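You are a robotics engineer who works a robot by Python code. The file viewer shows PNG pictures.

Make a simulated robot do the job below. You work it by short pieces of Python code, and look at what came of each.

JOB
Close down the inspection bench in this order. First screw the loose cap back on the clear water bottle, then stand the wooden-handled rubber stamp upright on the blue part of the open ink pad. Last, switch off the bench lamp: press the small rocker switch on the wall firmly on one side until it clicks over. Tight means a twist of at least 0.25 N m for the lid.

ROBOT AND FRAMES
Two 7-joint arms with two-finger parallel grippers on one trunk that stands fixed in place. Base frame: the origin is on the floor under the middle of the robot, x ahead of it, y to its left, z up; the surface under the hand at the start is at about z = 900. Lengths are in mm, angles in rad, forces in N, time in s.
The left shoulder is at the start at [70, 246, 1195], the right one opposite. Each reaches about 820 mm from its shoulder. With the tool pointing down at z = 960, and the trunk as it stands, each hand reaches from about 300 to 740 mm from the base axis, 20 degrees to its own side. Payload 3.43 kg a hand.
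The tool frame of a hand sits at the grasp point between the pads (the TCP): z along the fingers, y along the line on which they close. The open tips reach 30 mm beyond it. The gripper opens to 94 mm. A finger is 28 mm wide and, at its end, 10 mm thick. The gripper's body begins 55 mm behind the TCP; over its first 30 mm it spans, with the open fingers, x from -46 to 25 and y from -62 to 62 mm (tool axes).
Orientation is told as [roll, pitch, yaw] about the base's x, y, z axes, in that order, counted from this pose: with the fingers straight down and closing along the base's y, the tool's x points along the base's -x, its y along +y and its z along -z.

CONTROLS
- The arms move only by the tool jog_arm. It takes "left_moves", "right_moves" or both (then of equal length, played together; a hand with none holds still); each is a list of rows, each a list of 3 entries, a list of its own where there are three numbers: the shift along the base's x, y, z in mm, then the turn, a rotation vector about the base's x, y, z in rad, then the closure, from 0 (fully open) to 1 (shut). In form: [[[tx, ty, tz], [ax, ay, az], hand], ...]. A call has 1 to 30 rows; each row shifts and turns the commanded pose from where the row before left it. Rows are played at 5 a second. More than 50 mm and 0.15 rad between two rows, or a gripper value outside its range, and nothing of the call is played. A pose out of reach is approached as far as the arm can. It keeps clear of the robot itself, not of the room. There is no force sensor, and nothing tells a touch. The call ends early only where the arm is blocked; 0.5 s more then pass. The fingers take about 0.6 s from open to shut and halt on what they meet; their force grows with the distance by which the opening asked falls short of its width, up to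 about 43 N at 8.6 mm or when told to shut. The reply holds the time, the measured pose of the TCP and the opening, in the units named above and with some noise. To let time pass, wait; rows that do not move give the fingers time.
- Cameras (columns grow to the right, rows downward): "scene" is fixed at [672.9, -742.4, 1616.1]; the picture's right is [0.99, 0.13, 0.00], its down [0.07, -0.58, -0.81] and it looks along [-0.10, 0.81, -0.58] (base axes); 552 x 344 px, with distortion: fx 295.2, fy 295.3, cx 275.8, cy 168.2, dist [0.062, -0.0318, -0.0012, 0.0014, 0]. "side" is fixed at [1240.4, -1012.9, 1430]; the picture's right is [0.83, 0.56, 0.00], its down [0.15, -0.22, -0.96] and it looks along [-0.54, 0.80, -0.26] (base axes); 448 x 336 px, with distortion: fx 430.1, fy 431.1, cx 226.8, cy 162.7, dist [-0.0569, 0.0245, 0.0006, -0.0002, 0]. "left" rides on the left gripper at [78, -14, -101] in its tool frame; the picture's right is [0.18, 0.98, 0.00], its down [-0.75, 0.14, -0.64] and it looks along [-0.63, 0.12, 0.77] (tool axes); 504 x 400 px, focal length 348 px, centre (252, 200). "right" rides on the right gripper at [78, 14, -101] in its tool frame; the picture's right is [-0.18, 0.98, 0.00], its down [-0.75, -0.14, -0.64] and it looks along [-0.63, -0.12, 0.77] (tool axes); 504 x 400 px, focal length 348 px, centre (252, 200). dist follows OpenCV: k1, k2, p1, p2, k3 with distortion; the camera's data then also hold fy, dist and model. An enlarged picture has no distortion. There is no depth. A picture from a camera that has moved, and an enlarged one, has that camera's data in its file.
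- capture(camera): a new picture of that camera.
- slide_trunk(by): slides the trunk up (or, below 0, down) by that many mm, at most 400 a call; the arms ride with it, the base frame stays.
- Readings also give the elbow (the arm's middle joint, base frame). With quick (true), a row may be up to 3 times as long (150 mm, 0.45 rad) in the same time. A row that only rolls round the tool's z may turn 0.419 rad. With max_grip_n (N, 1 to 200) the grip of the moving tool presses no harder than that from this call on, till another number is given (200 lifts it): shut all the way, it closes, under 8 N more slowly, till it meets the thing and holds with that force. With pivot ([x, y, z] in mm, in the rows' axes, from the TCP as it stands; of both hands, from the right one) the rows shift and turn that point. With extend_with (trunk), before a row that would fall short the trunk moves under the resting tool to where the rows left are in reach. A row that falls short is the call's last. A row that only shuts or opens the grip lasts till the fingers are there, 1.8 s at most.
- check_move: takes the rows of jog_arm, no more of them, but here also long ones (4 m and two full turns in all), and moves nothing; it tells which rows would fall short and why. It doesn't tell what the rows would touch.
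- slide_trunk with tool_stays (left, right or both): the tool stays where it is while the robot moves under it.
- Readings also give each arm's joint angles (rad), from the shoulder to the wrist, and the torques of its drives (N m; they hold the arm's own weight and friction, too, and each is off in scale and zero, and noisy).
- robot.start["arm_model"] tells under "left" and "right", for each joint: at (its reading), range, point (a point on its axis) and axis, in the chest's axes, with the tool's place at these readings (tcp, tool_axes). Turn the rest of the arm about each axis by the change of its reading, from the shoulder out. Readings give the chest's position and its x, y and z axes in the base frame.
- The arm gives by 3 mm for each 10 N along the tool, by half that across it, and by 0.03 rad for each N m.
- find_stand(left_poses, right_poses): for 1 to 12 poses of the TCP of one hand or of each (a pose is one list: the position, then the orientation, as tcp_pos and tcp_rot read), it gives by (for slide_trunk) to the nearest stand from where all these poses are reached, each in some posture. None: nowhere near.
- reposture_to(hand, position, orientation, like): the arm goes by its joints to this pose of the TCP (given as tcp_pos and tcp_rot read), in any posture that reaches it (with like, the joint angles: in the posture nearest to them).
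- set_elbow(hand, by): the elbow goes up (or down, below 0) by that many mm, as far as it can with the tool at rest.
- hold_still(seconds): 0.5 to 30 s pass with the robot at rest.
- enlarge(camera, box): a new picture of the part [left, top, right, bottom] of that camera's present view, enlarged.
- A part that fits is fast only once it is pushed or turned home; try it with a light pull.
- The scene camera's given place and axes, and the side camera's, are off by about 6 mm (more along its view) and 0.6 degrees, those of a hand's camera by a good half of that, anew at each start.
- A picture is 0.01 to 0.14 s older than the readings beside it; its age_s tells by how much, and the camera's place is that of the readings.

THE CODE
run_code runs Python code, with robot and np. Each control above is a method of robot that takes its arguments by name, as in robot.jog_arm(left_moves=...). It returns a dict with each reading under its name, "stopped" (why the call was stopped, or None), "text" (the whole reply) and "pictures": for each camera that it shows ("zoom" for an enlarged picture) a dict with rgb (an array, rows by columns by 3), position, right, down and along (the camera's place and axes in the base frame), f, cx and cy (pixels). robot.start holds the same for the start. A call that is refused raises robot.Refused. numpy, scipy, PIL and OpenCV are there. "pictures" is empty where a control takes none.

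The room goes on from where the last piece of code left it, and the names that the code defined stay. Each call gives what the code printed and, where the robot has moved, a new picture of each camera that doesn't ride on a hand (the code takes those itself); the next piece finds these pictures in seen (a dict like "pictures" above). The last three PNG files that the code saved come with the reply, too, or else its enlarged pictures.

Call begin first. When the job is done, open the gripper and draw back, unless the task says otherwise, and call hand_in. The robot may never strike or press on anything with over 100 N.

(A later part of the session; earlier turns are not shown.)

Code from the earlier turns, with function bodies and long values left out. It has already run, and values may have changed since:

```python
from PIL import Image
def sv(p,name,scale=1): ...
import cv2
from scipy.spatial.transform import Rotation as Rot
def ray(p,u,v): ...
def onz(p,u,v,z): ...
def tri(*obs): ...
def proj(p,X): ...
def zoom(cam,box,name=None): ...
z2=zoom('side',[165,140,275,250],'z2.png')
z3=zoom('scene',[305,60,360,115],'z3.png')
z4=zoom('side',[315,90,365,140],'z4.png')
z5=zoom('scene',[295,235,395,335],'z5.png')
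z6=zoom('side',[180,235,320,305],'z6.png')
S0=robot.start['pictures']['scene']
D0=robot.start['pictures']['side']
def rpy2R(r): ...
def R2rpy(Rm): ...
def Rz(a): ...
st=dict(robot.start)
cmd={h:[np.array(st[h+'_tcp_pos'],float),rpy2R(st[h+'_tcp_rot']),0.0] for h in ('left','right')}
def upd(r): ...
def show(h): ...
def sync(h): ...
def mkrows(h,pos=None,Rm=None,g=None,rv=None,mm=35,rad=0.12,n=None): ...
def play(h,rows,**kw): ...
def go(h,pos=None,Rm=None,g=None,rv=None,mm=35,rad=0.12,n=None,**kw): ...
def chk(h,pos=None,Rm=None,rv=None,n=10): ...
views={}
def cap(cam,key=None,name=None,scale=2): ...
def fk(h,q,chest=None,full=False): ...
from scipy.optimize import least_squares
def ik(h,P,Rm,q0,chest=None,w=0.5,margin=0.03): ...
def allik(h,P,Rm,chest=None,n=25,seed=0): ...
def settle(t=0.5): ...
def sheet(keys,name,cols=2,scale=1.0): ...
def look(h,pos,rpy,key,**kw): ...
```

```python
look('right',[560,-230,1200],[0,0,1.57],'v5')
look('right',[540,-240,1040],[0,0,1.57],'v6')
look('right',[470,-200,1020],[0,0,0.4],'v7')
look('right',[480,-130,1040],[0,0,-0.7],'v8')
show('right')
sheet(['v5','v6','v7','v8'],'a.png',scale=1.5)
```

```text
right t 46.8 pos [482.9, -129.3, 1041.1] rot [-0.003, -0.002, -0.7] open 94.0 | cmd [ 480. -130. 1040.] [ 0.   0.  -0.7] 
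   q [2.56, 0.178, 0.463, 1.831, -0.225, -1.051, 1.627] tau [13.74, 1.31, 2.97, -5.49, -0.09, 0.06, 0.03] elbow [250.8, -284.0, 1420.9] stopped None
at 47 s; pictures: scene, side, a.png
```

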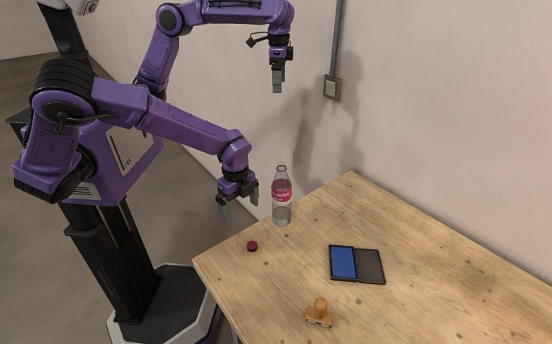

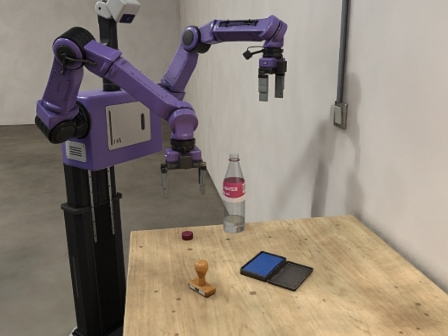

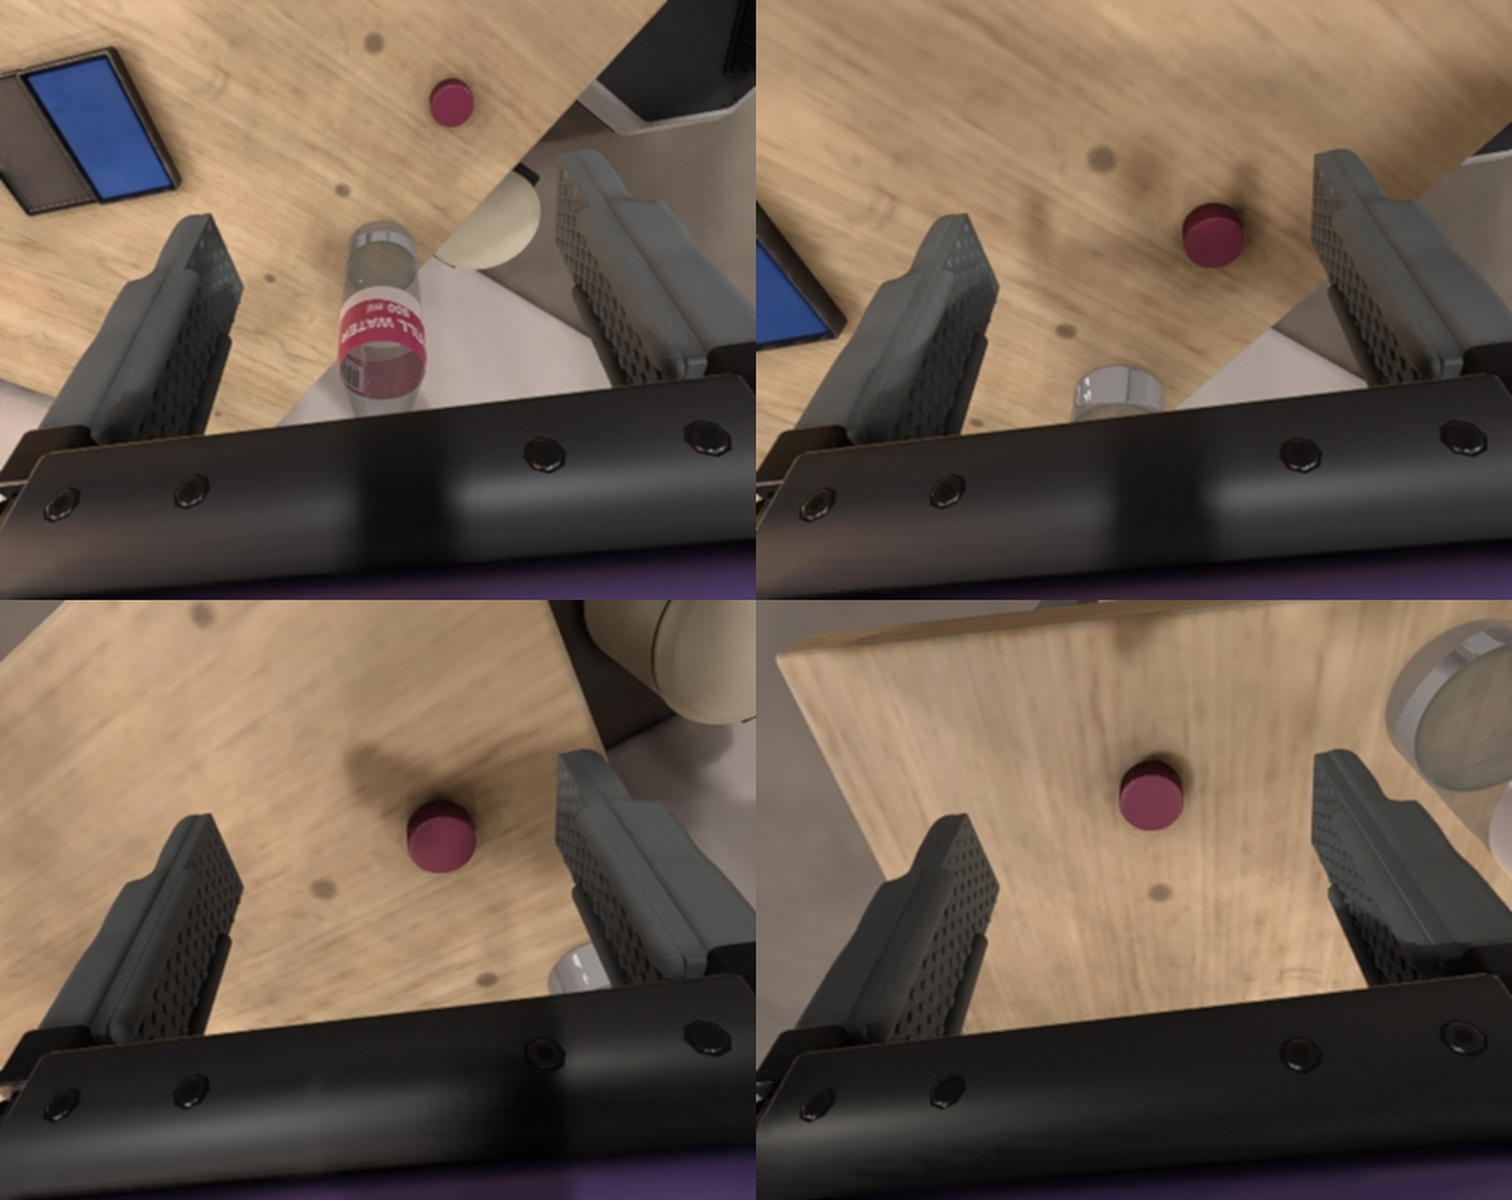

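```python
from scipy import ndimage as ndi
def refine(p,u,v,r=7):
    g=p['rgb'].astype(float).mean(2);g=ndi.gaussian_filter(g,0.7)
    for it in range(3):
        x0,y0=int(u),int(v);ys,xs=np.mgrid[max(0,y0-r-3):min(g.shape[0],y0+r+4),max(0,x0-r-3):min(g.shape[1],x0+r+4)]
        w=g[ys,xs];d=np.hypot(xs+.5-u,ys+.5-v)
        bg=np.median(w[(d>r)&(d<r+3)]);dk=(bg-w);dk=np.clip(dk-0.4*dk[d<r].max(),0,None)*(d<r)
        u,v=(dk*(xs+.5)).sum()/dk.sum(),(dk*(ys+.5)).sum()/dk.sum()
    return u,v
raw={'v1':(1.5,0,0,dict(A=(196,130),B=(335,160),ring=(418,276),cap=(227,61))),
'v2':(1.5,756,0,dict(B=(1101,131),C=(1081,253),E=(777,160),ring=(1201,332))),
'v3':(1.5,0,600,dict(B=(384,679),C=(285,778),ring=(433,926))),
'v4':(1.5,756,600,dict(A=(1278,618),B=(1148,721),C=(1007,756),D=(1469,614),ring=(1135,974),cap=(1294,717))),
'v5':(1.5,0,0,dict(A=(373,43),B=(342,190),C=(269,279),cap=(452,105))),
'v6':(1.5,756,0,dict(A=(1101,159),B=(1066,331),C=(977,423),cap=(1213,240))),
'v7':(1.5,0,600,dict(A=(323,889),B=(486,980),D=(201,615),cap=(441,843))),
'v8':(1.5,756,600,dict(A=(1159,892),cap=(1151,800))),
'r1':(2,0,0,dict(A=(461,138),B=(644,181),E=(430,445),cap=(528,42))),
'r2':(2,0,0,dict(A=(459,290),B=(698,340),D=(218,37),cap=(551,180))),
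'R0':(2,0,0,dict(A=(623,43),B=(783,85),C=(880,187),E=(552,352)))}
obs=[]
for k,(s,ox,oy,d) in raw.items():
    for n,(u,v) in d.items():
        u=(u-ox)/s;v=(v-oy)/s
        if len(n)==1: u,v=refine(views[k],u,v,9 if k in('v6','v7','v8','r2') else 7)
        obs.append((k,n,u,v))
CAL={'right':np.zeros(6),'left':np.zeros(6),'scene':np.zeros(6),'side':np.zeros(6)}
def corr(p,c):
    A=np.array([p['right'],p['down'],p['along']]).T
    A2=A@Rot.from_rotvec(c[3:]).as_matrix()
    q=dict(p);q['position']=np.array(p['position'])+A@c[:3];q['right'],q['down'],q['along']=A2.T
    return q
names=sorted(set(o[1] for o in obs))
X0={n:tri(*[(views[k],u,v) for k,m,u,v in obs if m==n])[0] for n in names}
print({n:np.round(X0[n],1) for n in names})
def res(x):
    c=x[:6]*[1,1,1,.001,.001,.001];X=x[6:].reshape(-1,3);r=[]
    cv={k:corr(views[k],c) for k in raw}
    for k,n,u,v in obs: r+=list((proj(cv[k],X[names.index(n)])-[u,v])/0.7)
    r+=list(x[:3]/3)+list(x[3:6]/5)
    zs=np.array([X[names.index(n)][2] for n in names if len(n)==1]);r+=list((zs-zs.mean())/0.2)
    return np.array(r)
s=least_squares(res,np.r_[np.zeros(6),np.concatenate([X0[n] for n in names])])
print(np.round(s.x[:6],2),np.sqrt(np.mean(s.fun**2)))
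sd=np.sqrt(np.diag(np.linalg.inv(s.jac.T@s.jac)));print(np.round(sd,2))
PT={n:s.x[6:].reshape(-1,3)[i] for i,n in enumerate(names)};print({n:np.round(PT[n],1) for n in names})
CAL['right']=s.x[:6]*[1,1,1,.001,.001,.001]
for o,rr in zip(obs,s.fun[:2*len(obs)].reshape(-1,2)*0.7): print(o[0],o[1],np.round(rr,1),end=' | ')
```

```text
{'A': array([ 564.6, -209. ,  905.1]), 'B': array([ 612.7, -100.7,  904.6]), 'C': array([695.2, -36.3, 924.8]), 'D': array([ 446.5, -271.6,  906. ]), 'E': array([ 812.8, -291.4,  904.6]), 'cap': array([ 516.1, -160.6,  916.7]), 'ring': array([ 590.2,  -37.3, 1116. ])}
[-1.17  1.98  0.21  7.3  -3.32  3.3 ] 2.5028000062326883
[0.6  2.01 2.34 1.73 1.9  1.57 0.3  0.28 3.06 0.33 0.33 3.06 0.57 0.64
 3.06 0.5  0.49 3.07 1.08 0.87 3.07 0.27 0.27 3.08 0.36 0.42 3.06]
{'A': array([ 564.1, -210.6,  905.1]), 'B': array([ 612.9, -102.8,  905.1]), 'C': array([703.7, -26.7, 905.7]), 'D': array([ 446.5, -272.6,  905.3]), 'E': array([ 809.5, -293.9,  905.3]), 'cap': array([ 516.6, -162. ,  915.7]), 'ring': array([ 591.9,  -38.2, 1115.7])}
v1 A [-1.8  0.2] | v1 B [-1.5  0.2] | v1 ring [0.1 0.3] | v1 cap [-1.6  1.4] | v2 B [-0.8 -1. ] | v2 C [11.7  5.1] | v2 E [-0.1 -0.3] | v2 ring [-0.1 -1.1] | v3 B [-0.1 -0.5] | v3 C [-1.1 -1.4] | v3 ring [-0.5  0.2] | v4 A [0.6 0.1] | v4 B [0.7 0.1] | v4 C [ 0.5 -1.3] | v4 D [-0.3  0.3] | v4 ring [-0.1  0.8] | v4 cap [ 0.4 -1.2] | v5 A [-0.6  1.2] | v5 B [-0.6  1. ] | v5 C [-1.6  0.4] | v5 cap [-1.6  0.6] | v6 A [0.6 0.5] | v6 B [0.5 1.6] | v6 C [-1.  -8.3] | v6 cap [1.5 0.2] | v7 A [-0.5  2. ] | v7 B [0.6 2.4] | v7 D [-0.4  0.8] | v7 cap [0.  0.8] | v8 A [ 0.3 -0.8] | v8 cap [ 1.1 -1.4] | r1 A [-0.5 -0.5] | r1 B [-0.4 -0.6] | r1 E [ 0.1 -0.1] | r1 cap [-0.8 -0.6] | r2 A [-0.4 -0.5] | r2 B [ 0.1 -0.7] | r2 D [-0.4 -0.9] | r2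 cap [-0.2 -0.9] | R0 A [-0.1  0.2] | R0 B [-0.2  0.2] | R0 C [-1.5  1.2] | R0 E [0.4 0.3] |
at 47 s; pictures: none, as the robot has not moved
```

```python
obs=[o for o in obs if not(o[1]=='C' and o[0] in('v2','v6'))]
look('right',[480,-200,1040],[0,0,0],'v9')
look('right',[520,-220,1020],[0,0.45,0],'v10') if False else None
look('right',[480,-230,1020],[0.5,0,0],'v10')
look('right',[540,-220,1040],[0,0.4,0.3],'v11')
show('right')
def autoobs(k,ns,c,r=9):
    out=[]
    for n in ns:
        u,v=proj(corr(views[k],c),PT[n])
        if 12<u<492 and 12<v<260:
            u2,v2=refine(views[k],u,v,r);out.append((k,n,u2,v2));print(k,n,np.round([u,v,u2,v2],1))
    return out
new=[]
for k in('v9','v10','v11'): new+=autoobs(k,'ABCDE',CAL['right'])
sheet(['v9','v10','v11'],'a.png',scale=1.5)
```

```text
right t 53.6 pos [538.3, -221.0, 1039.0] rot [0.009, 0.402, 0.308] open 94.0 | cmd [ 540. -220. 1040.] [0.  0.4 0.3] 
   q [2.162, 0.305, 0.569, 1.248, -0.037, -1.88, 0.724] tau [18.56, -0.29, 4.06, -5.37, -0.03, -0.2, -0.04] elbow [318.1, -316.6, 1330.8] stopped None
v9 A [260.4 172.4 261.3 171.6]
v9 B [391.6 197.4 392.3 195.3]
v9 C [464.3 254.7 475.3 244. ]
v9 D [131.   38.8 131.5  39.2]
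v10 A [223.3 187.9 220.9 190.8]
v10 B [337.  179.9 334.  182.2]
v10 C [392.3 214.8 398.9 214.5]
v10 D [61.8 60.8 58.4 67.6]
v11 A [271.8 176.4 273.1 179.1]
v11 B [398.2 255.1 393.  264.3]
at 54 s; pictures: scene, side, a.png
```

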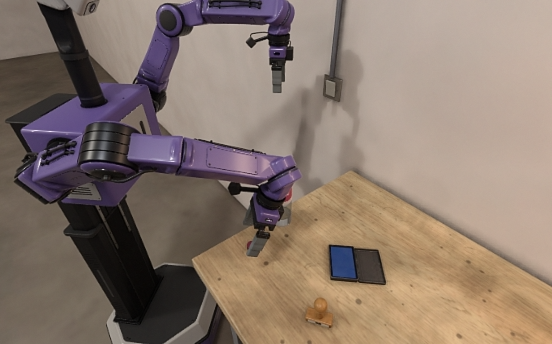

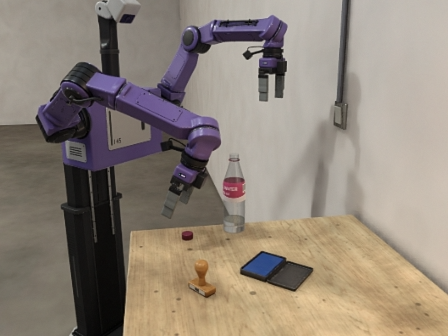

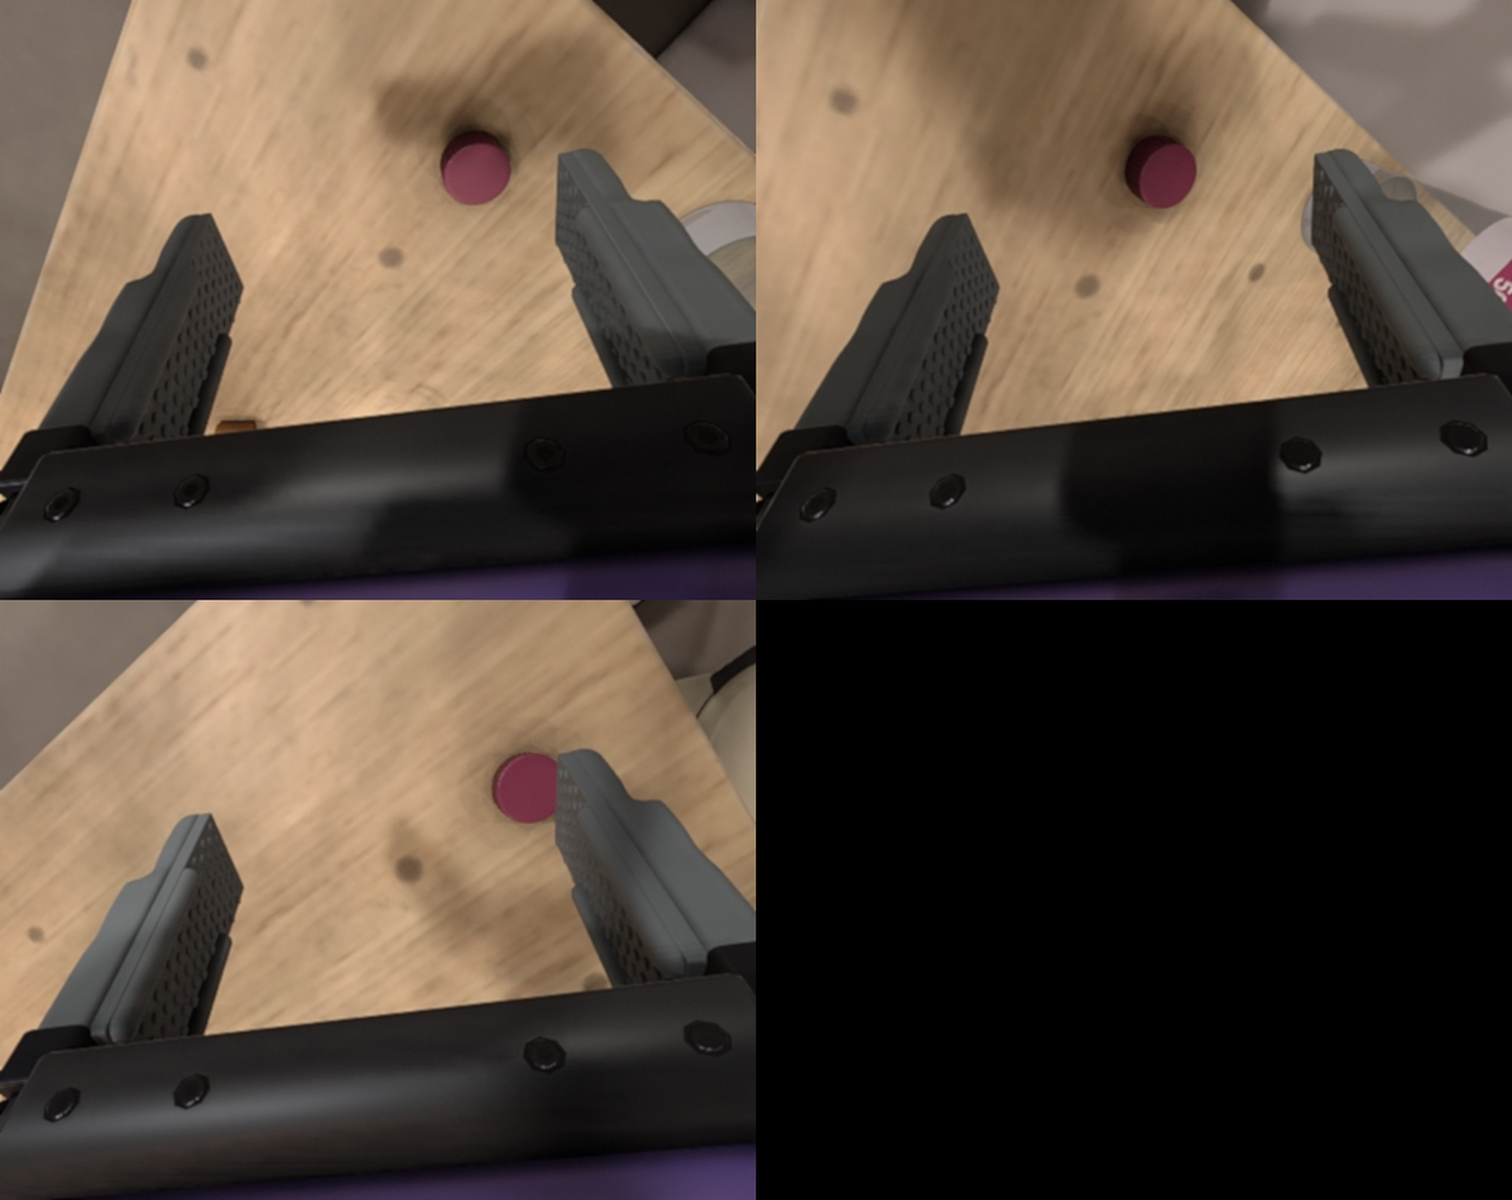

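```python
obs+= [o for o in new if (o[0],o[1]) in [('v9','A'),('v9','D'),('v10','A'),('v10','B'),('v10','D'),('v11','A')]]
obs+=[('v9','cap',476/1.5,173/1.5),('v10','cap',(1168-756)/1.5,175/1.5),('v11','cap',532/1.5,188/1.5)]
keys=sorted(set(o[0] for o in obs))
def res(x):
    c=x[:6]*[1,1,1,.001,.001,.001];X=x[6:6+3*len(names)].reshape(-1,3);E=x[6+3*len(names):].reshape(-1,6);r=[]
    cv={k:corr(corr(views[k],c),E[i]*[1,1,1,.001,.001,.001]) for i,k in enumerate(keys)}
    for k,n,u,v in obs: r+=list((proj(cv[k],X[names.index(n)])-[u,v])/(0.4 if len(n)==1 else 0.7))
    r+=list(x[:3]/3)+list(x[3:6]/5)+list((E/[.5,.5,.5,1.5,1.5,1.5]).ravel())
    zs=np.array([X[names.index(n)][2] for n in names if len(n)==1]);r+=list((zs-zs.mean())/0.2)
    return np.array(r)
s=least_squares(res,np.r_[np.zeros(6),np.concatenate([PT[n] for n in names]),np.zeros(6*len(keys))])
print(np.round(s.x[:6],2),np.sqrt(np.mean(s.fun**2)))
sd=np.sqrt(np.diag(np.linalg.inv(s.jac.T@s.jac)));print(np.round(sd[:27],2))
PT={n:s.x[6:6+3*len(names)].reshape(-1,3)[i] for i,n in enumerate(names)};print({n:np.round(PT[n],1) for n in names})
CAL['right']=s.x[:6]*[1,1,1,.001,.001,.001]
print(np.round(s.x[6+3*len(names):].reshape(-1,6),1),keys)
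p=views['v9'];pc=corr(p,CAL['right'])
for t in ([14,-47,30],[-14,-47,30],[14,47,30],[-14,47,30]):
    X=p['tcp']+p['R']@t;print(t,np.round(proj(p,X)*1.5),np.round(proj(pc,X)*1.5))
```

```text
[-2.14 -2.38 -0.44  0.64 -1.79 -0.54] 0.48408910821822565
[0.73 0.87 1.19 1.84 2.39 2.47 0.38 0.38 1.17 0.41 0.41 1.18 0.68 0.75
 1.19 0.62 0.62 1.18 1.1  1.06 1.19 0.38 0.37 1.19 0.55 0.57 1.24]
{'A': array([ 565. , -211.2,  899.7]), 'B': array([ 614. , -102.2,  899.7]), 'C': array([704.4, -22.8, 899.7]), 'D': array([ 446.1, -275. ,  899.6]), 'E': array([ 813.8, -295.5,  899.7]), 'cap': array([ 516.1, -162. ,  911.8]), 'ring': array([ 591.8,  -38.3, 1111.9])}
[[-0.   0.2  0.  -1.3 -0.2  0.6]
 [ 0.  -0.1 -0.   0.5  0.2  0.1]
 [ 0.1 -0.1  0.1  0.4  0.2 -0.6]
 [ 0.   0.1 -0.1  0.1 -0.2 -0.1]
 [-0.1 -0.9 -0.2  1.8  0.   0.4]
 [-0.7  0.1  0.2 -0.2 -1.5 -0.2]
 [-0.  -0.4  0.1  1.   0.1 -0.3]
 [-0.  -0.  -0.   0.1 -0.  -0. ]
 [ 0.2 -0.1 -0.1  0.4  0.6  0. ]
 [-0.2  0.2  0.2 -1.  -0.7 -0.1]
 [ 0.4  0.2 -0.2 -0.4  1.1  0.2]
 [-0.   0.6 -0.1 -1.5  0.  -0.3]
 [ 0.4 -0.4  0.   1.1  1.1  0.1]
 [-0.2  0.4  0.  -1.  -0.6  0.1]] ['R0', 'r1', 'r2', 'v1', 'v10', 'v11', 'v2', 'v3', 'v4', 'v5', 'v6', 'v7', 'v8', 'v9']
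[14, -47, 30] [203. 204.] [212. 213.]
[-14, -47, 30] [238. 280.] [246. 288.]
[14, 47, 30] [541. 146.] [549. 156.]
[-14, 47, 30] [539. 234.] [547. 243.]
at 54 s; pictures: none, as the robot has not moved
```

```python
look('right',[440,-180,1080],[0,0,0],'v12')
zc1=zoom('side',[168,222,208,252]);zn1=zoom('side',[214,146,254,176])
zc2=zoom('scene',[232,233,272,258]);zn2=zoom('scene',[262,156,302,181])
sheet([zc1,zn1,zc2,zn2],'a.png',scale=1.5)
for z in (zc1,zn1,zc2,zn2): print(z['rgb'].shape,z['f'],z['cx'],z['cy'])
```

```text
(333, 448, 3) 4741.0 652.3 -652.6
(333, 448, 3) 4781.4 144.0 185.2
(347, 552, 3) 4080.5 604.1 -890.8
(347, 552, 3) 4072.4 190.5 169.4
at 56 s; pictures: scene, side, a.png
```

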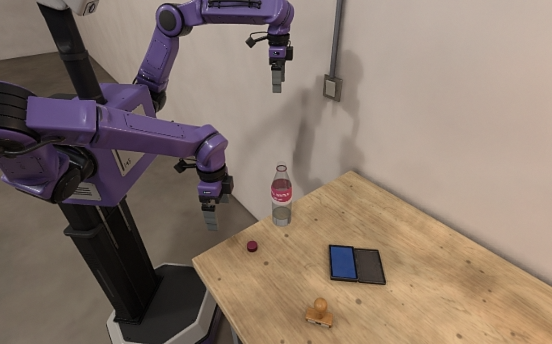

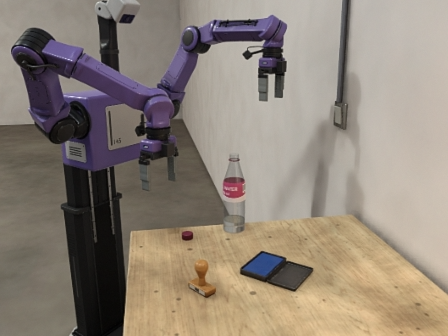

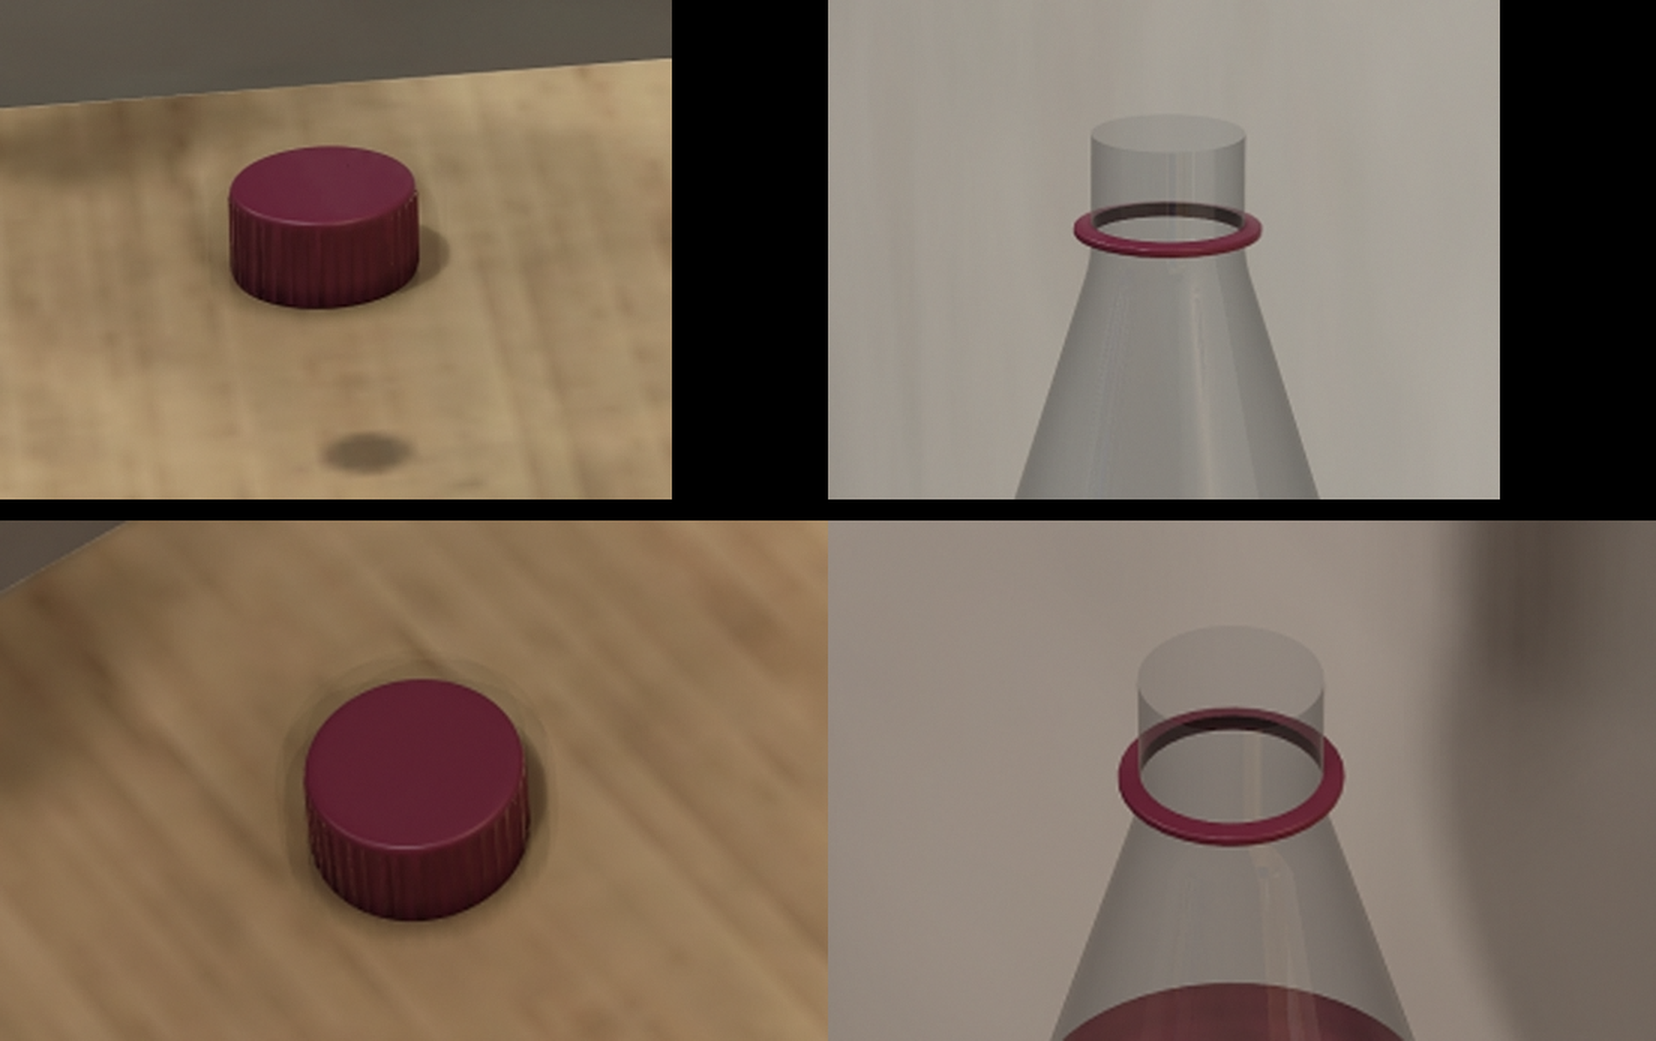

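```python
fobs={'scene':[],'side':[]};ims=[]
for cam,P0 in (('scene',S0),('side',D0)):
    for n in 'ABCDE':
        u,v=proj(P0,PT[n]);w=30;hh=w*P0['rgb'].shape[0]/P0['rgb'].shape[1]
        if not(w<u<P0['rgb'].shape[1]-w and hh<v<P0['rgb'].shape[0]-hh): continue
        z=zoom(cam,[int(u-w),int(v-hh),int(u+w),int(v+hh)])
        a,b=proj(z,PT[n]);g=ndi.gaussian_filter(z['rgb'].astype(float).mean(2),4)-ndi.gaussian_filter(z['rgb'].astype(float).mean(2),16)
        ys,xs=np.mgrid[:g.shape[0],:g.shape[1]];g[np.hypot(xs-a,ys-b)>55]=0
        b2,a2=np.unravel_index(g.argmin(),g.shape);a2,b2=refine(z,a2,b2,30)
        fobs[cam].append((z,n,a2,b2));print(cam,n,np.round([a,b,a2,b2],1))
        im=z['rgb'].copy();cv2.drawMarker(im,(int(a2),int(b2)),(0,255,0));ims.append({'rgb':im})
sheet(ims,'a.png',cols=4,scale=0.7)
```

```text
scene A [278.6 178.2 313.  199.8]
scene B [278.  177.6 308.3 192.7]
scene C [281.4 179.4 311.6 188.8]
scene D [282.6 177.  315.1 207.8]
scene E [278.  179.3 327.  197.4]
side A [225.8 172.3 245.6 156.7]
side B [227.2 171.1 245.5 156.3]
side C [227.1 168.5 244.4 154.7]
side D [226.5 167.8 247.  152.5]
side E [227.3 172.  245.2 155.4]
at 56 s; pictures: a.png
```

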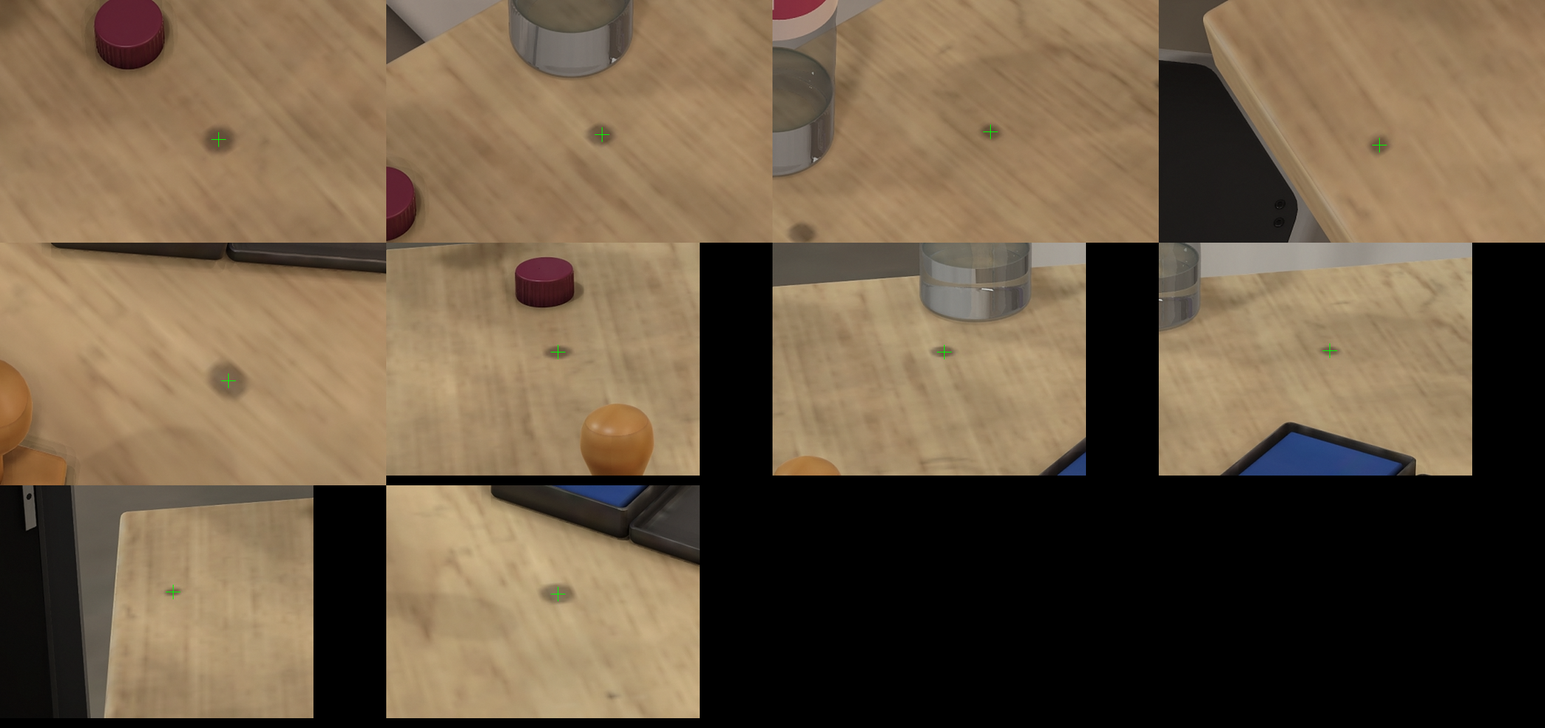

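```python
fobs['side']+=[(zn1,'ring',(1168-828)/1.5,230/1.5),(zc1,'cap',323/1.5,186/1.5)]
fobs['scene']+=[(zn2,'ring',(1231.5-828)/1.5,(777-520.5)/1.5),(zc2,'cap',415/1.5,(765-520.5)/1.5)]
ties=[((234,127),(185,109)),((289,146),(220,120)),((287,233),(225,227)),((234,212),(190,213))]
SC=np.array([1,1,1,.001,.001,.001]);N=3*len(names)
def res(x):
    c=x[:6]*SC;X=x[18:18+N].reshape(-1,3);T=x[18+N:18+N+12].reshape(-1,3);E=x[30+N:].reshape(-1,6);r=[]
    cv={k:corr(corr(views[k],c),E[i]*SC) for i,k in enumerate(keys)}
    for k,n,u,v in obs: r+=list((proj(cv[k],X[names.index(n)])-[u,v])/(0.4 if len(n)==1 else (0.7 if n=='ring' else 2)))
    for cam,cc in (('scene',x[6:12]),('side',x[12:18])):
        for z,n,u,v in fobs[cam]: r+=list((proj(corr(z,cc*SC),X[names.index(n)])-[u,v])/1.0)
        r+=list(cc/[6,6,10,10,10,10])
    for i,(a,b) in enumerate(ties):
        r+=list((proj(corr(z3,x[6:12]*SC),T[i])-a)/1.5)+list((proj(corr(z4,x[12:18]*SC),T[i])-b)/1.5)
    r+=list(x[:3]/3)+list(x[3:6]/5)+list((E/[.5,.5,.5,1.5,1.5,1.5]).ravel())
    zs=np.array([X[names.index(n)][2] for n in names if len(n)==1]);r+=list((zs-zs.mean())/0.2)
    return np.array(r)
T0=np.concatenate([tri((z3,*a),(z4,*b))[0] for a,b in ties])
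s=least_squares(res,np.r_[np.zeros(18),np.concatenate([PT[n] for n in names]),T0,np.zeros(6*len(keys))])
print(np.round(s.x[:18].reshape(3,6),2),np.sqrt(np.mean(s.fun**2)))
PT={n:s.x[18:18+N].reshape(-1,3)[i] for i,n in enumerate(names)};print({n:np.round(PT[n],1) for n in names})
print('rocker',np.round(s.x[18+N:30+N].reshape(-1,3),1))
CAL['right']=s.x[:6]*SC;CAL['scene']=s.x[6:12]*SC;CAL['side']=s.x[12:18]*SC
def Cs(p): return corr(p,CAL['scene'])
def Cd(p): return corr(p,CAL['side'])
def Cr(p): return corr(p,CAL['right'])
def Cl(p): return corr(p,CAL['left'])
print('neck top',tri((Cd(zn1),(1168.5-828)/1.5,133/1.5),(Cs(zn2),(1231-828)/1.5,(680-520.5)/1.5)))
print('stamp knob',tri((Cs(z5),191,243),(Cd(z6),68,153)))
for n,a,b in [('blue far-left',(226,41),(263,110)),('blue far-right',(301,46),(334,128)),('blue near-right',(315,151),(273,185)),('blue near-left',(232,146),(198,162))]:
    print(n,tri((Cs(z5),*a),(Cd(z6),*b)))
print('table corner far',tri((Cs(S0),352,171),(Cd(D0),354,215)))
print('table corner near',tri((Cs(S0),193,259),(Cd(D0),131,232)))
p=Cd(z2)
for nm,v in (('label top',122),('red bottom',166),('white bottom',182),('bottom',270)):
    o,d=ray(p,266.5,v);t=((PT['ring'][:2]-o[:2])@d[:2])/(d[:2]@d[:2]);print(nm,o+d*t)
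print('bottle width',(300-233)/p['f']*((PT['ring']-[0,0,130]-p['position'])@p['along']))
```

```text
[[-2.25 -2.03  0.04  2.36 -1.62 -0.64]
 [-3.57 -4.04  9.07 -0.96 -4.03 14.16]
 [-2.59  0.96 -2.01 -3.96 -3.8  -1.23]] 0.41850029992945403
{'A': array([ 565.2, -211.2,  899.1]), 'B': array([ 614. , -102.3,  899. ]), 'C': array([704.4, -22.9, 899. ]), 'D': array([ 446.3, -275.1,  899. ]), 'E': array([ 813.6, -295.5,  899. ]), 'cap': array([ 515.9, -162.1,  914.1]), 'ring': array([ 591.7,  -38.5, 1112.1])}
rocker [[ 714.1  393.1 1224. ]
 [ 745.2  359.3 1225.1]
 [ 749.9  364.  1170.5]
 [ 718.8  397.4 1169.5]]
neck top (array([ 591.72041635,  -38.69222259, 1129.06346791]), [0.1, 0.1])
stamp knob (array([ 714.42875142, -351.95558991,  960.48264721]), [0.4, 0.4])
blue far-left (array([ 747.06222419, -139.71729512,  911.90350612]), [0.2, 0.2])
blue far-right (array([ 809.52704694, -138.41830502,  913.51382303]), [1.1, 1.1])
blue near-right (array([ 811.8003169 , -238.27229008,  912.64532815]), [0.7, 0.7])
blue near-left (array([ 749.2785128 , -241.17008387,  912.64712758]), [0.6, 0.6])
table corner far (array([847.65967208, 274.76974677, 896.04933559]), [2.1, 2.1])
table corner near (array([ 350.15454228, -219.35560699,  896.63426927]), [1.5, 1.5])
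label top [ 591.46454364  -38.6046249  1051.18758986]
red bottom [ 591.63684475  -38.4903953  1007.03996258]
white bottom [591.70033259 -38.44832712 990.77548011]
bottom [592.05772133 -38.21173625 899.24485621]
bottle width 64.37227801310567
at 56 s; pictures: none, as the robot has not moved
```

```python
BOT=np.array([591.7,-38.5])
def Rside(a,up=True,tilt=0):
    z=np.array([np.cos(a)*np.cos(tilt),np.sin(a)*np.cos(tilt),-np.sin(tilt)]);x=np.array([np.cos(a)*np.sin(tilt),np.sin(a)*np.sin(tilt),np.cos(tilt)])*(1 if up else -1)
    return np.array([x,np.cross(z,x),z]).T
for a in(-0.6,-0.9,-1.2):
    Rm=Rside(a);print('a',a,R2rpy(Rm))
    for back in(0,130):
        P=np.r_[BOT,1005]-back*Rm[:,2]
        for q in sorted(allik('left',P,Rm,n=8),key=lambda q:q[5]): print('  ',back,np.round(q,2),np.round(fk('left',q,None,True)[2][3]))
```

```text
solution.py:74: UserWarning: Gimbal lock detected. Setting third angle to zero since it is not possible to uniquely determine all angles.
a -0.6 [-2.54159265  1.57079633  0.        ]
   0 [ 1.51  0.45  1.1   1.74  2.79 -1.01 -0.65] [ 340.  349. 1164.]
   0 [ 1.03  0.54  1.65  1.74 -0.85  0.73  1.58] [ 296.  370. 1058.]
   130 [ 2.25 -0.37  0.22  2.21 -2.69 -1.94  0.68] [ 295.  136. 1339.]
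   130 [ 2.25 -0.37  0.22  2.21 -2.69 -1.94  0.68] [ 295.  136. 1339.]
   130 [ 2.2  -0.18  0.28  2.21 -2.83 -1.88  0.48] [ 315.  187. 1338.]
   130 [ 1.59  0.75  0.91  2.21  2.75 -1.23 -0.63] [ 298.  427. 1180.]
   130 [ 1.54  0.78  0.96  2.21  2.72 -1.2  -0.67] [ 292.  433. 1170.]
a -0.9 [-2.24159265  1.57079633  0.        ]
   0 [ 1.79  0.33  0.73  1.66  2.38 -0.93 -0.01] [ 348.  323. 1233.]
   0 [ 1.48  0.54  1.14  1.66  2.15 -0.62 -0.33] [ 330.  372. 1158.]
   0 [ 0.73  0.51  2.07  1.66 -2.83 -0.08 -2.55] [ 257.  367. 1006.]
   0 [ 0.73  0.51  2.07  1.66 -2.83 -0.08 -2.55] [ 257.  367. 1006.]
   130 [ 2.03  0.54  0.41  2.05  2.34 -1.19  0.08] [ 310.  385. 1281.]
   130 [ 1.62  0.93  0.93  2.05  2.01 -0.71 -0.27] [ 263.  465. 1184.]
   130 [ 0.43  0.9   2.26  2.05 -2.75 -0.01 -2.64] [ 168.  461. 1022.]
   130 [ 0.43  0.9   2.26  2.05 -2.83 -0.01 -2.56] [ 168.  461. 1022.]
a -1.2 [-1.94159265  1.57079633  0.        ]
   0 [ 1.83  0.24  0.59  1.47  1.92 -1.03  0.56] [ 351.  301. 1243.]
   0 [ 1.39  0.55  1.27  1.47  1.04 -0.53  0.63] [ 325.  375. 1139.]
   0 [ 1.36  0.56  1.32  1.47  0.97 -0.51  0.66] [ 323.  376. 1132.]
   0 [ 1.18  0.58  1.57  1.47 -2.83  0.42 -2.43] [ 308.  381. 1095.]
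   0 [ 0.78  0.48  2.13  1.47  2.26  0.48 -1.62] [ 269.  358. 1013.]
   0 [ 1.58  0.48  1.01  1.47 -2.09  0.69 -2.97] [ 338.  358. 1179.]
   130 [ 2.06  0.32  0.2   1.74  2.06 -1.43  0.68] [ 327.  332. 1297.]
   130 [ 1.61  0.89  0.98  1.74  1.11 -0.74  0.67] [ 271.  457. 1185.]
   130 [ 1.33  0.96  1.34  1.74  0.73 -0.61  0.85] [ 251.  469. 1141.]
   130 [ 0.68  0.89  2.15  1.74  2.61  0.57 -1.88] [ 208.  457. 1047.]
   130 [ 1.23  0.97  1.45  1.74 -2.83  0.59 -2.51] [ 245.  470. 1128.]
   130 [ 1.74  0.82  0.79  1.74 -2.28  0.84 -2.97] [ 283.  444. 1210.]
at 56 s; pictures: none, as the robot has not moved
```

```python
import warnings;warnings.filterwarnings('ignore')
def R2(r): return np.round(r,2)
aL=-1.0;RL=Rside(aL)
def simpath(h,way,q=None,n=8,verbose=True):
    q=np.array(st[h+'_joint angles'],float) if q is None else q
    p0,R0_=cmd[h][0],cmd[h][1]
    for P,Rm in way:
        rv=Rot.from_matrix(Rm@R0_.T).as_rotvec()
        for i in range(1,n+1):
            p=p0+(np.array(P)-p0)*i/n;r=Rot.from_rotvec(rv*i/n).as_matrix()@R0_
            q,e=ik(h,p,r,q)
            if verbose and (i%2==0 or e>1):
                pts=fk(h,q,None,True)[2];print(np.round(p),R2(q),'err',round(e,1),'elb',np.round(pts[3]),'wr',np.round(pts[5]))
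        p0,R0_=np.array(P,float),Rm
    return q
sync('left')
pre=np.r_[BOT,1005]-140*RL[:,2];print(pre)
print(np.linalg.norm(Rot.from_matrix(RL@cmd['left'][1].T).as_rotvec()))
simpath('left',[([500,150,1150],RL),(pre,RL),(np.r_[BOT,1005],RL)],n=10)
r=chk('left',[500,150,1150],RL,n=25)
```

```text
[ 516.05767718   79.30593787 1005.        ]
2.449214860498497
[ 542.  222. 1255.] [ 2.65  0.2   0.15  1.18  0.73 -1.94  1.01] err 0.0 elb [ 229.  301. 1430.] wr [ 565.  286. 1433.]
[ 532.  204. 1229.] [ 2.67  0.33  0.13  1.37  0.9  -1.75  1.14] err 0.0 elb [ 221.  337. 1425.] wr [ 552.  328. 1371.]
[ 521.  186. 1203.] [ 2.72  0.45  0.08  1.65  1.07 -1.46  1.12] err 0.0 elb [ 203.  372. 1419.] wr [ 515.  351. 1296.]
[ 511.  168. 1176.] [ 2.75  0.6   0.04  1.94  1.32 -1.15  0.95] err 0.0 elb [ 187.  410. 1403.] wr [ 460.  346. 1218.]
[ 500.  150. 1150.] [ 2.7   0.79  0.09  2.21  1.78 -0.92  0.57] err 0.0 elb [ 183.  451. 1367.] wr [ 397.  310. 1150.]
[ 503.  136. 1121.] [ 2.56  0.78  0.16  2.18  1.85 -0.95  0.46] err 0.0 elb [ 209.  447. 1352.] wr [ 401.  296. 1121.]
[ 506.  122. 1092.] [ 2.41  0.75  0.23  2.15  1.92 -0.98  0.37] err 0.0 elb [ 235.  440. 1335.] wr [ 404.  282. 1092.]
[ 510.  108. 1063.] [ 2.27  0.71  0.3   2.11  1.98 -1.03  0.3 ] err 0.0 elb [ 259.  430. 1317.] wr [ 407.  267. 1063.]
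[ 513.   93. 1034.] [ 2.14  0.67  0.36  2.05  2.03 -1.07  0.25] err 0.0 elb [ 281.  419. 1296.] wr [ 410.  253. 1034.]
[ 516.   79. 1005.] [ 2.02  0.62  0.41  1.99  2.07 -1.1   0.21] err 0.0 elb [ 300.  406. 1274.] wr [ 413.  239. 1005.]
[ 531.   56. 1005.] [ 1.98  0.55  0.47  1.93  2.12 -1.08  0.2 ] err 0.0 elb [ 313.  388. 1269.] wr [ 429.  216. 1005.]
[ 546.   32. 1005.] [ 1.94  0.49  0.53  1.86  2.16 -1.06  0.19] err 0.0 elb [ 324.  369. 1264.] wr [ 444.  192. 1005.]
[ 561.    9. 1005.] [ 1.9   0.42  0.57  1.78  2.2  -1.03  0.19] err 0.0 elb [ 334.  350. 1258.] wr [ 459.  168. 1005.]
[ 577.  -15. 1005.] [ 1.87  0.35  0.61  1.7   2.22 -1.    0.2 ] err 0.0 elb [ 342.  330. 1252.] wr [ 474.  145. 1005.]
[ 592.  -38. 1005.] [ 1.84  0.28  0.64  1.61  2.24 -0.97  0.21] err 0.0 elb [ 349.  310. 1245.] wr [ 489.  121. 1005.]
every row is in reach
at 56 s; pictures: scene, side
```

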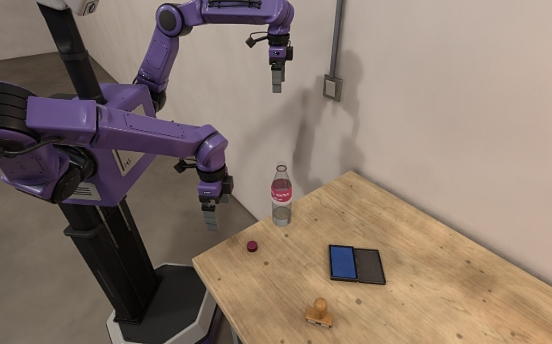

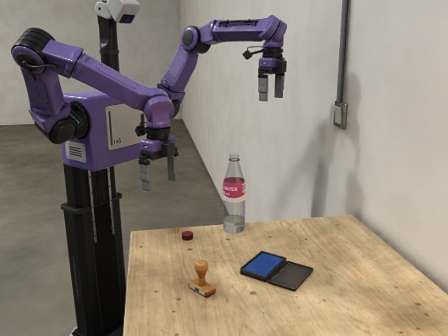

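```python
go('left',[500,150,1150],RL,rad=0.13);show('left')
def err(h):
    return np.array(st[h+'_tcp_pos'])-cmd[h][0], Rot.from_matrix(rpy2R(st[h+'_tcp_rot'])@cmd[h][1].T).as_rotvec()
print(err('left'))
assert np.linalg.norm(err('left')[0])<8
go('left',pre,RL,mm=25);settle();show('left');print(err('left'))
p=cap('left','l1','a.png')
```

```text
left t 60.0 pos [498.9, 150.1, 1149.3] rot [-2.407, 1.568, -0.262] open 94.0 | cmd [ 500.  150. 1150.] [-2.142  1.571  0.   ] 
   q [2.695, 0.871, 0.113, 2.211, 1.709, -0.845, 0.541] tau [14.42, -3.42, 9.53, -3.17, 0.22, -0.95, -0.01] elbow [178.4, 463.5, 1349.2] stopped None
(array([-1.1,  0.1, -0.7]), array([-0.00072889, -0.00269966,  0.00340734]))
left t 62.4 pos [515.4, 78.8, 1002.4] rot [-1.967, 1.569, 0.18] open 94.0 | cmd [ 516.1   79.3 1005. ] [-2.142  1.571  0.   ] 
   q [1.97, 0.684, 0.473, 1.986, 2.004, -1.037, 0.166] tau [20.58, -0.44, 8.64, -0.36, -0.07, -1.06, 0.03] elbow [295.0, 421.4, 1261.4] stopped None
(array([-0.65767718, -0.50593787, -2.6       ]), array([ 0.00031682, -0.00176817,  0.00540734]))
at 62 s; pictures: scene, side, a.png
```

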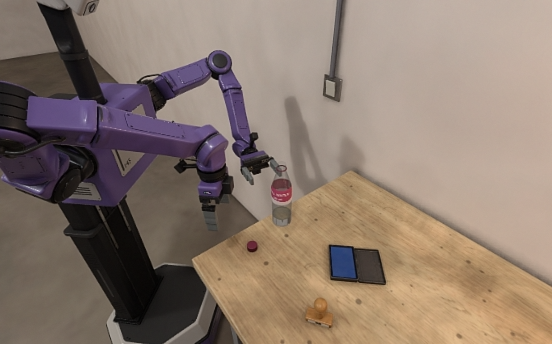

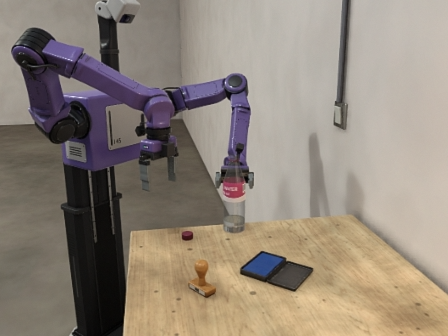

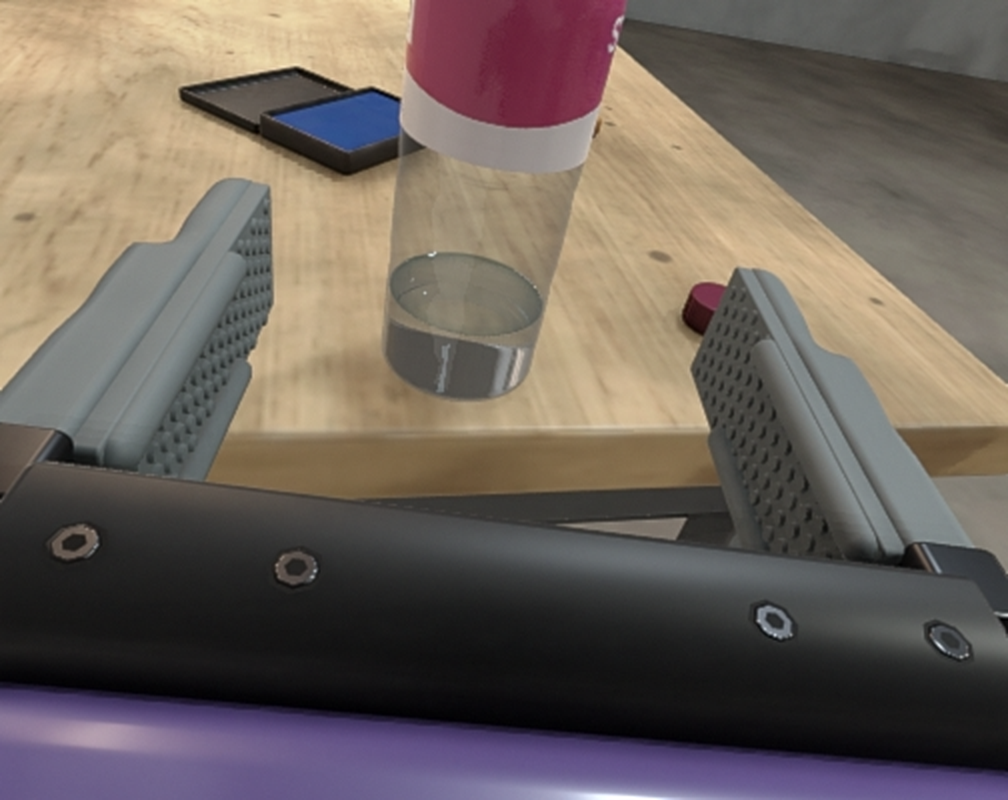

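```python
def overlay(p,pts,name,scale=2,lines=()):
    im=cv2.resize(p['rgb'],None,fx=scale,fy=scale,interpolation=cv2.INTER_CUBIC)
    for X in pts:
        u,v=proj(p,X)*scale
        if abs(u)<5000 and abs(v)<5000: cv2.circle(im,(int(u),int(v)),1,(0,255,0),-1)
    if name: Image.fromarray(im).save(name)
    return {'rgb':im}
def circ(c,r,n=36): return [np.array(c)+[r*np.cos(t),r*np.sin(t),0] for t in np.linspace(0,2*np.pi,n,endpoint=False)]
def tips(p,w=47): return [p['tcp']+p['R']@t for t in ([14,-w,30],[-14,-w,30],[14,w,30],[-14,w,30])]
overlay(p,circ([*BOT,991],32.2)+circ([*BOT,900],32.2)+tips(p)+[PT[n] for n in 'ABCDE'],'a.png')
go('left',np.r_[BOT,1005]-50*RL[:,2],RL,mm=20)
go('left',np.r_[BOT,1005],RL,mm=10);settle();show('left');print(err('left'))
p=cap('left','l2');overlay(p,circ([*BOT,991],32.2)+circ([*BOT,1051],32.2)+tips(p),'b.png')
za=zoom('side',[195,140,275,240]);zb=zoom('scene',[230,150,330,235]);sheet([za,zb],'c.png',scale=1.5)
```

```text
left t 65.8 pos [590.3, -38.9, 1007.1] rot [-1.952, 1.567, 0.191] open 94.0 | cmd [ 591.7  -38.5 1005. ] [-2.142  1.571  0.   ] 
   q [1.789, 0.33, 0.705, 1.609, 2.182, -0.92, 0.159] tau [24.8, 0.68, 9.58, -2.54, 0.01, -1.13, -0.06] elbow [346.8, 322.1, 1238.4] stopped None
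(array([-1.4, -0.4,  2.1]), array([ 0.00071807, -0.0037278 ,  0.00140734]))
at 66 s; pictures: scene, side, a.png, b.png, c.png
```

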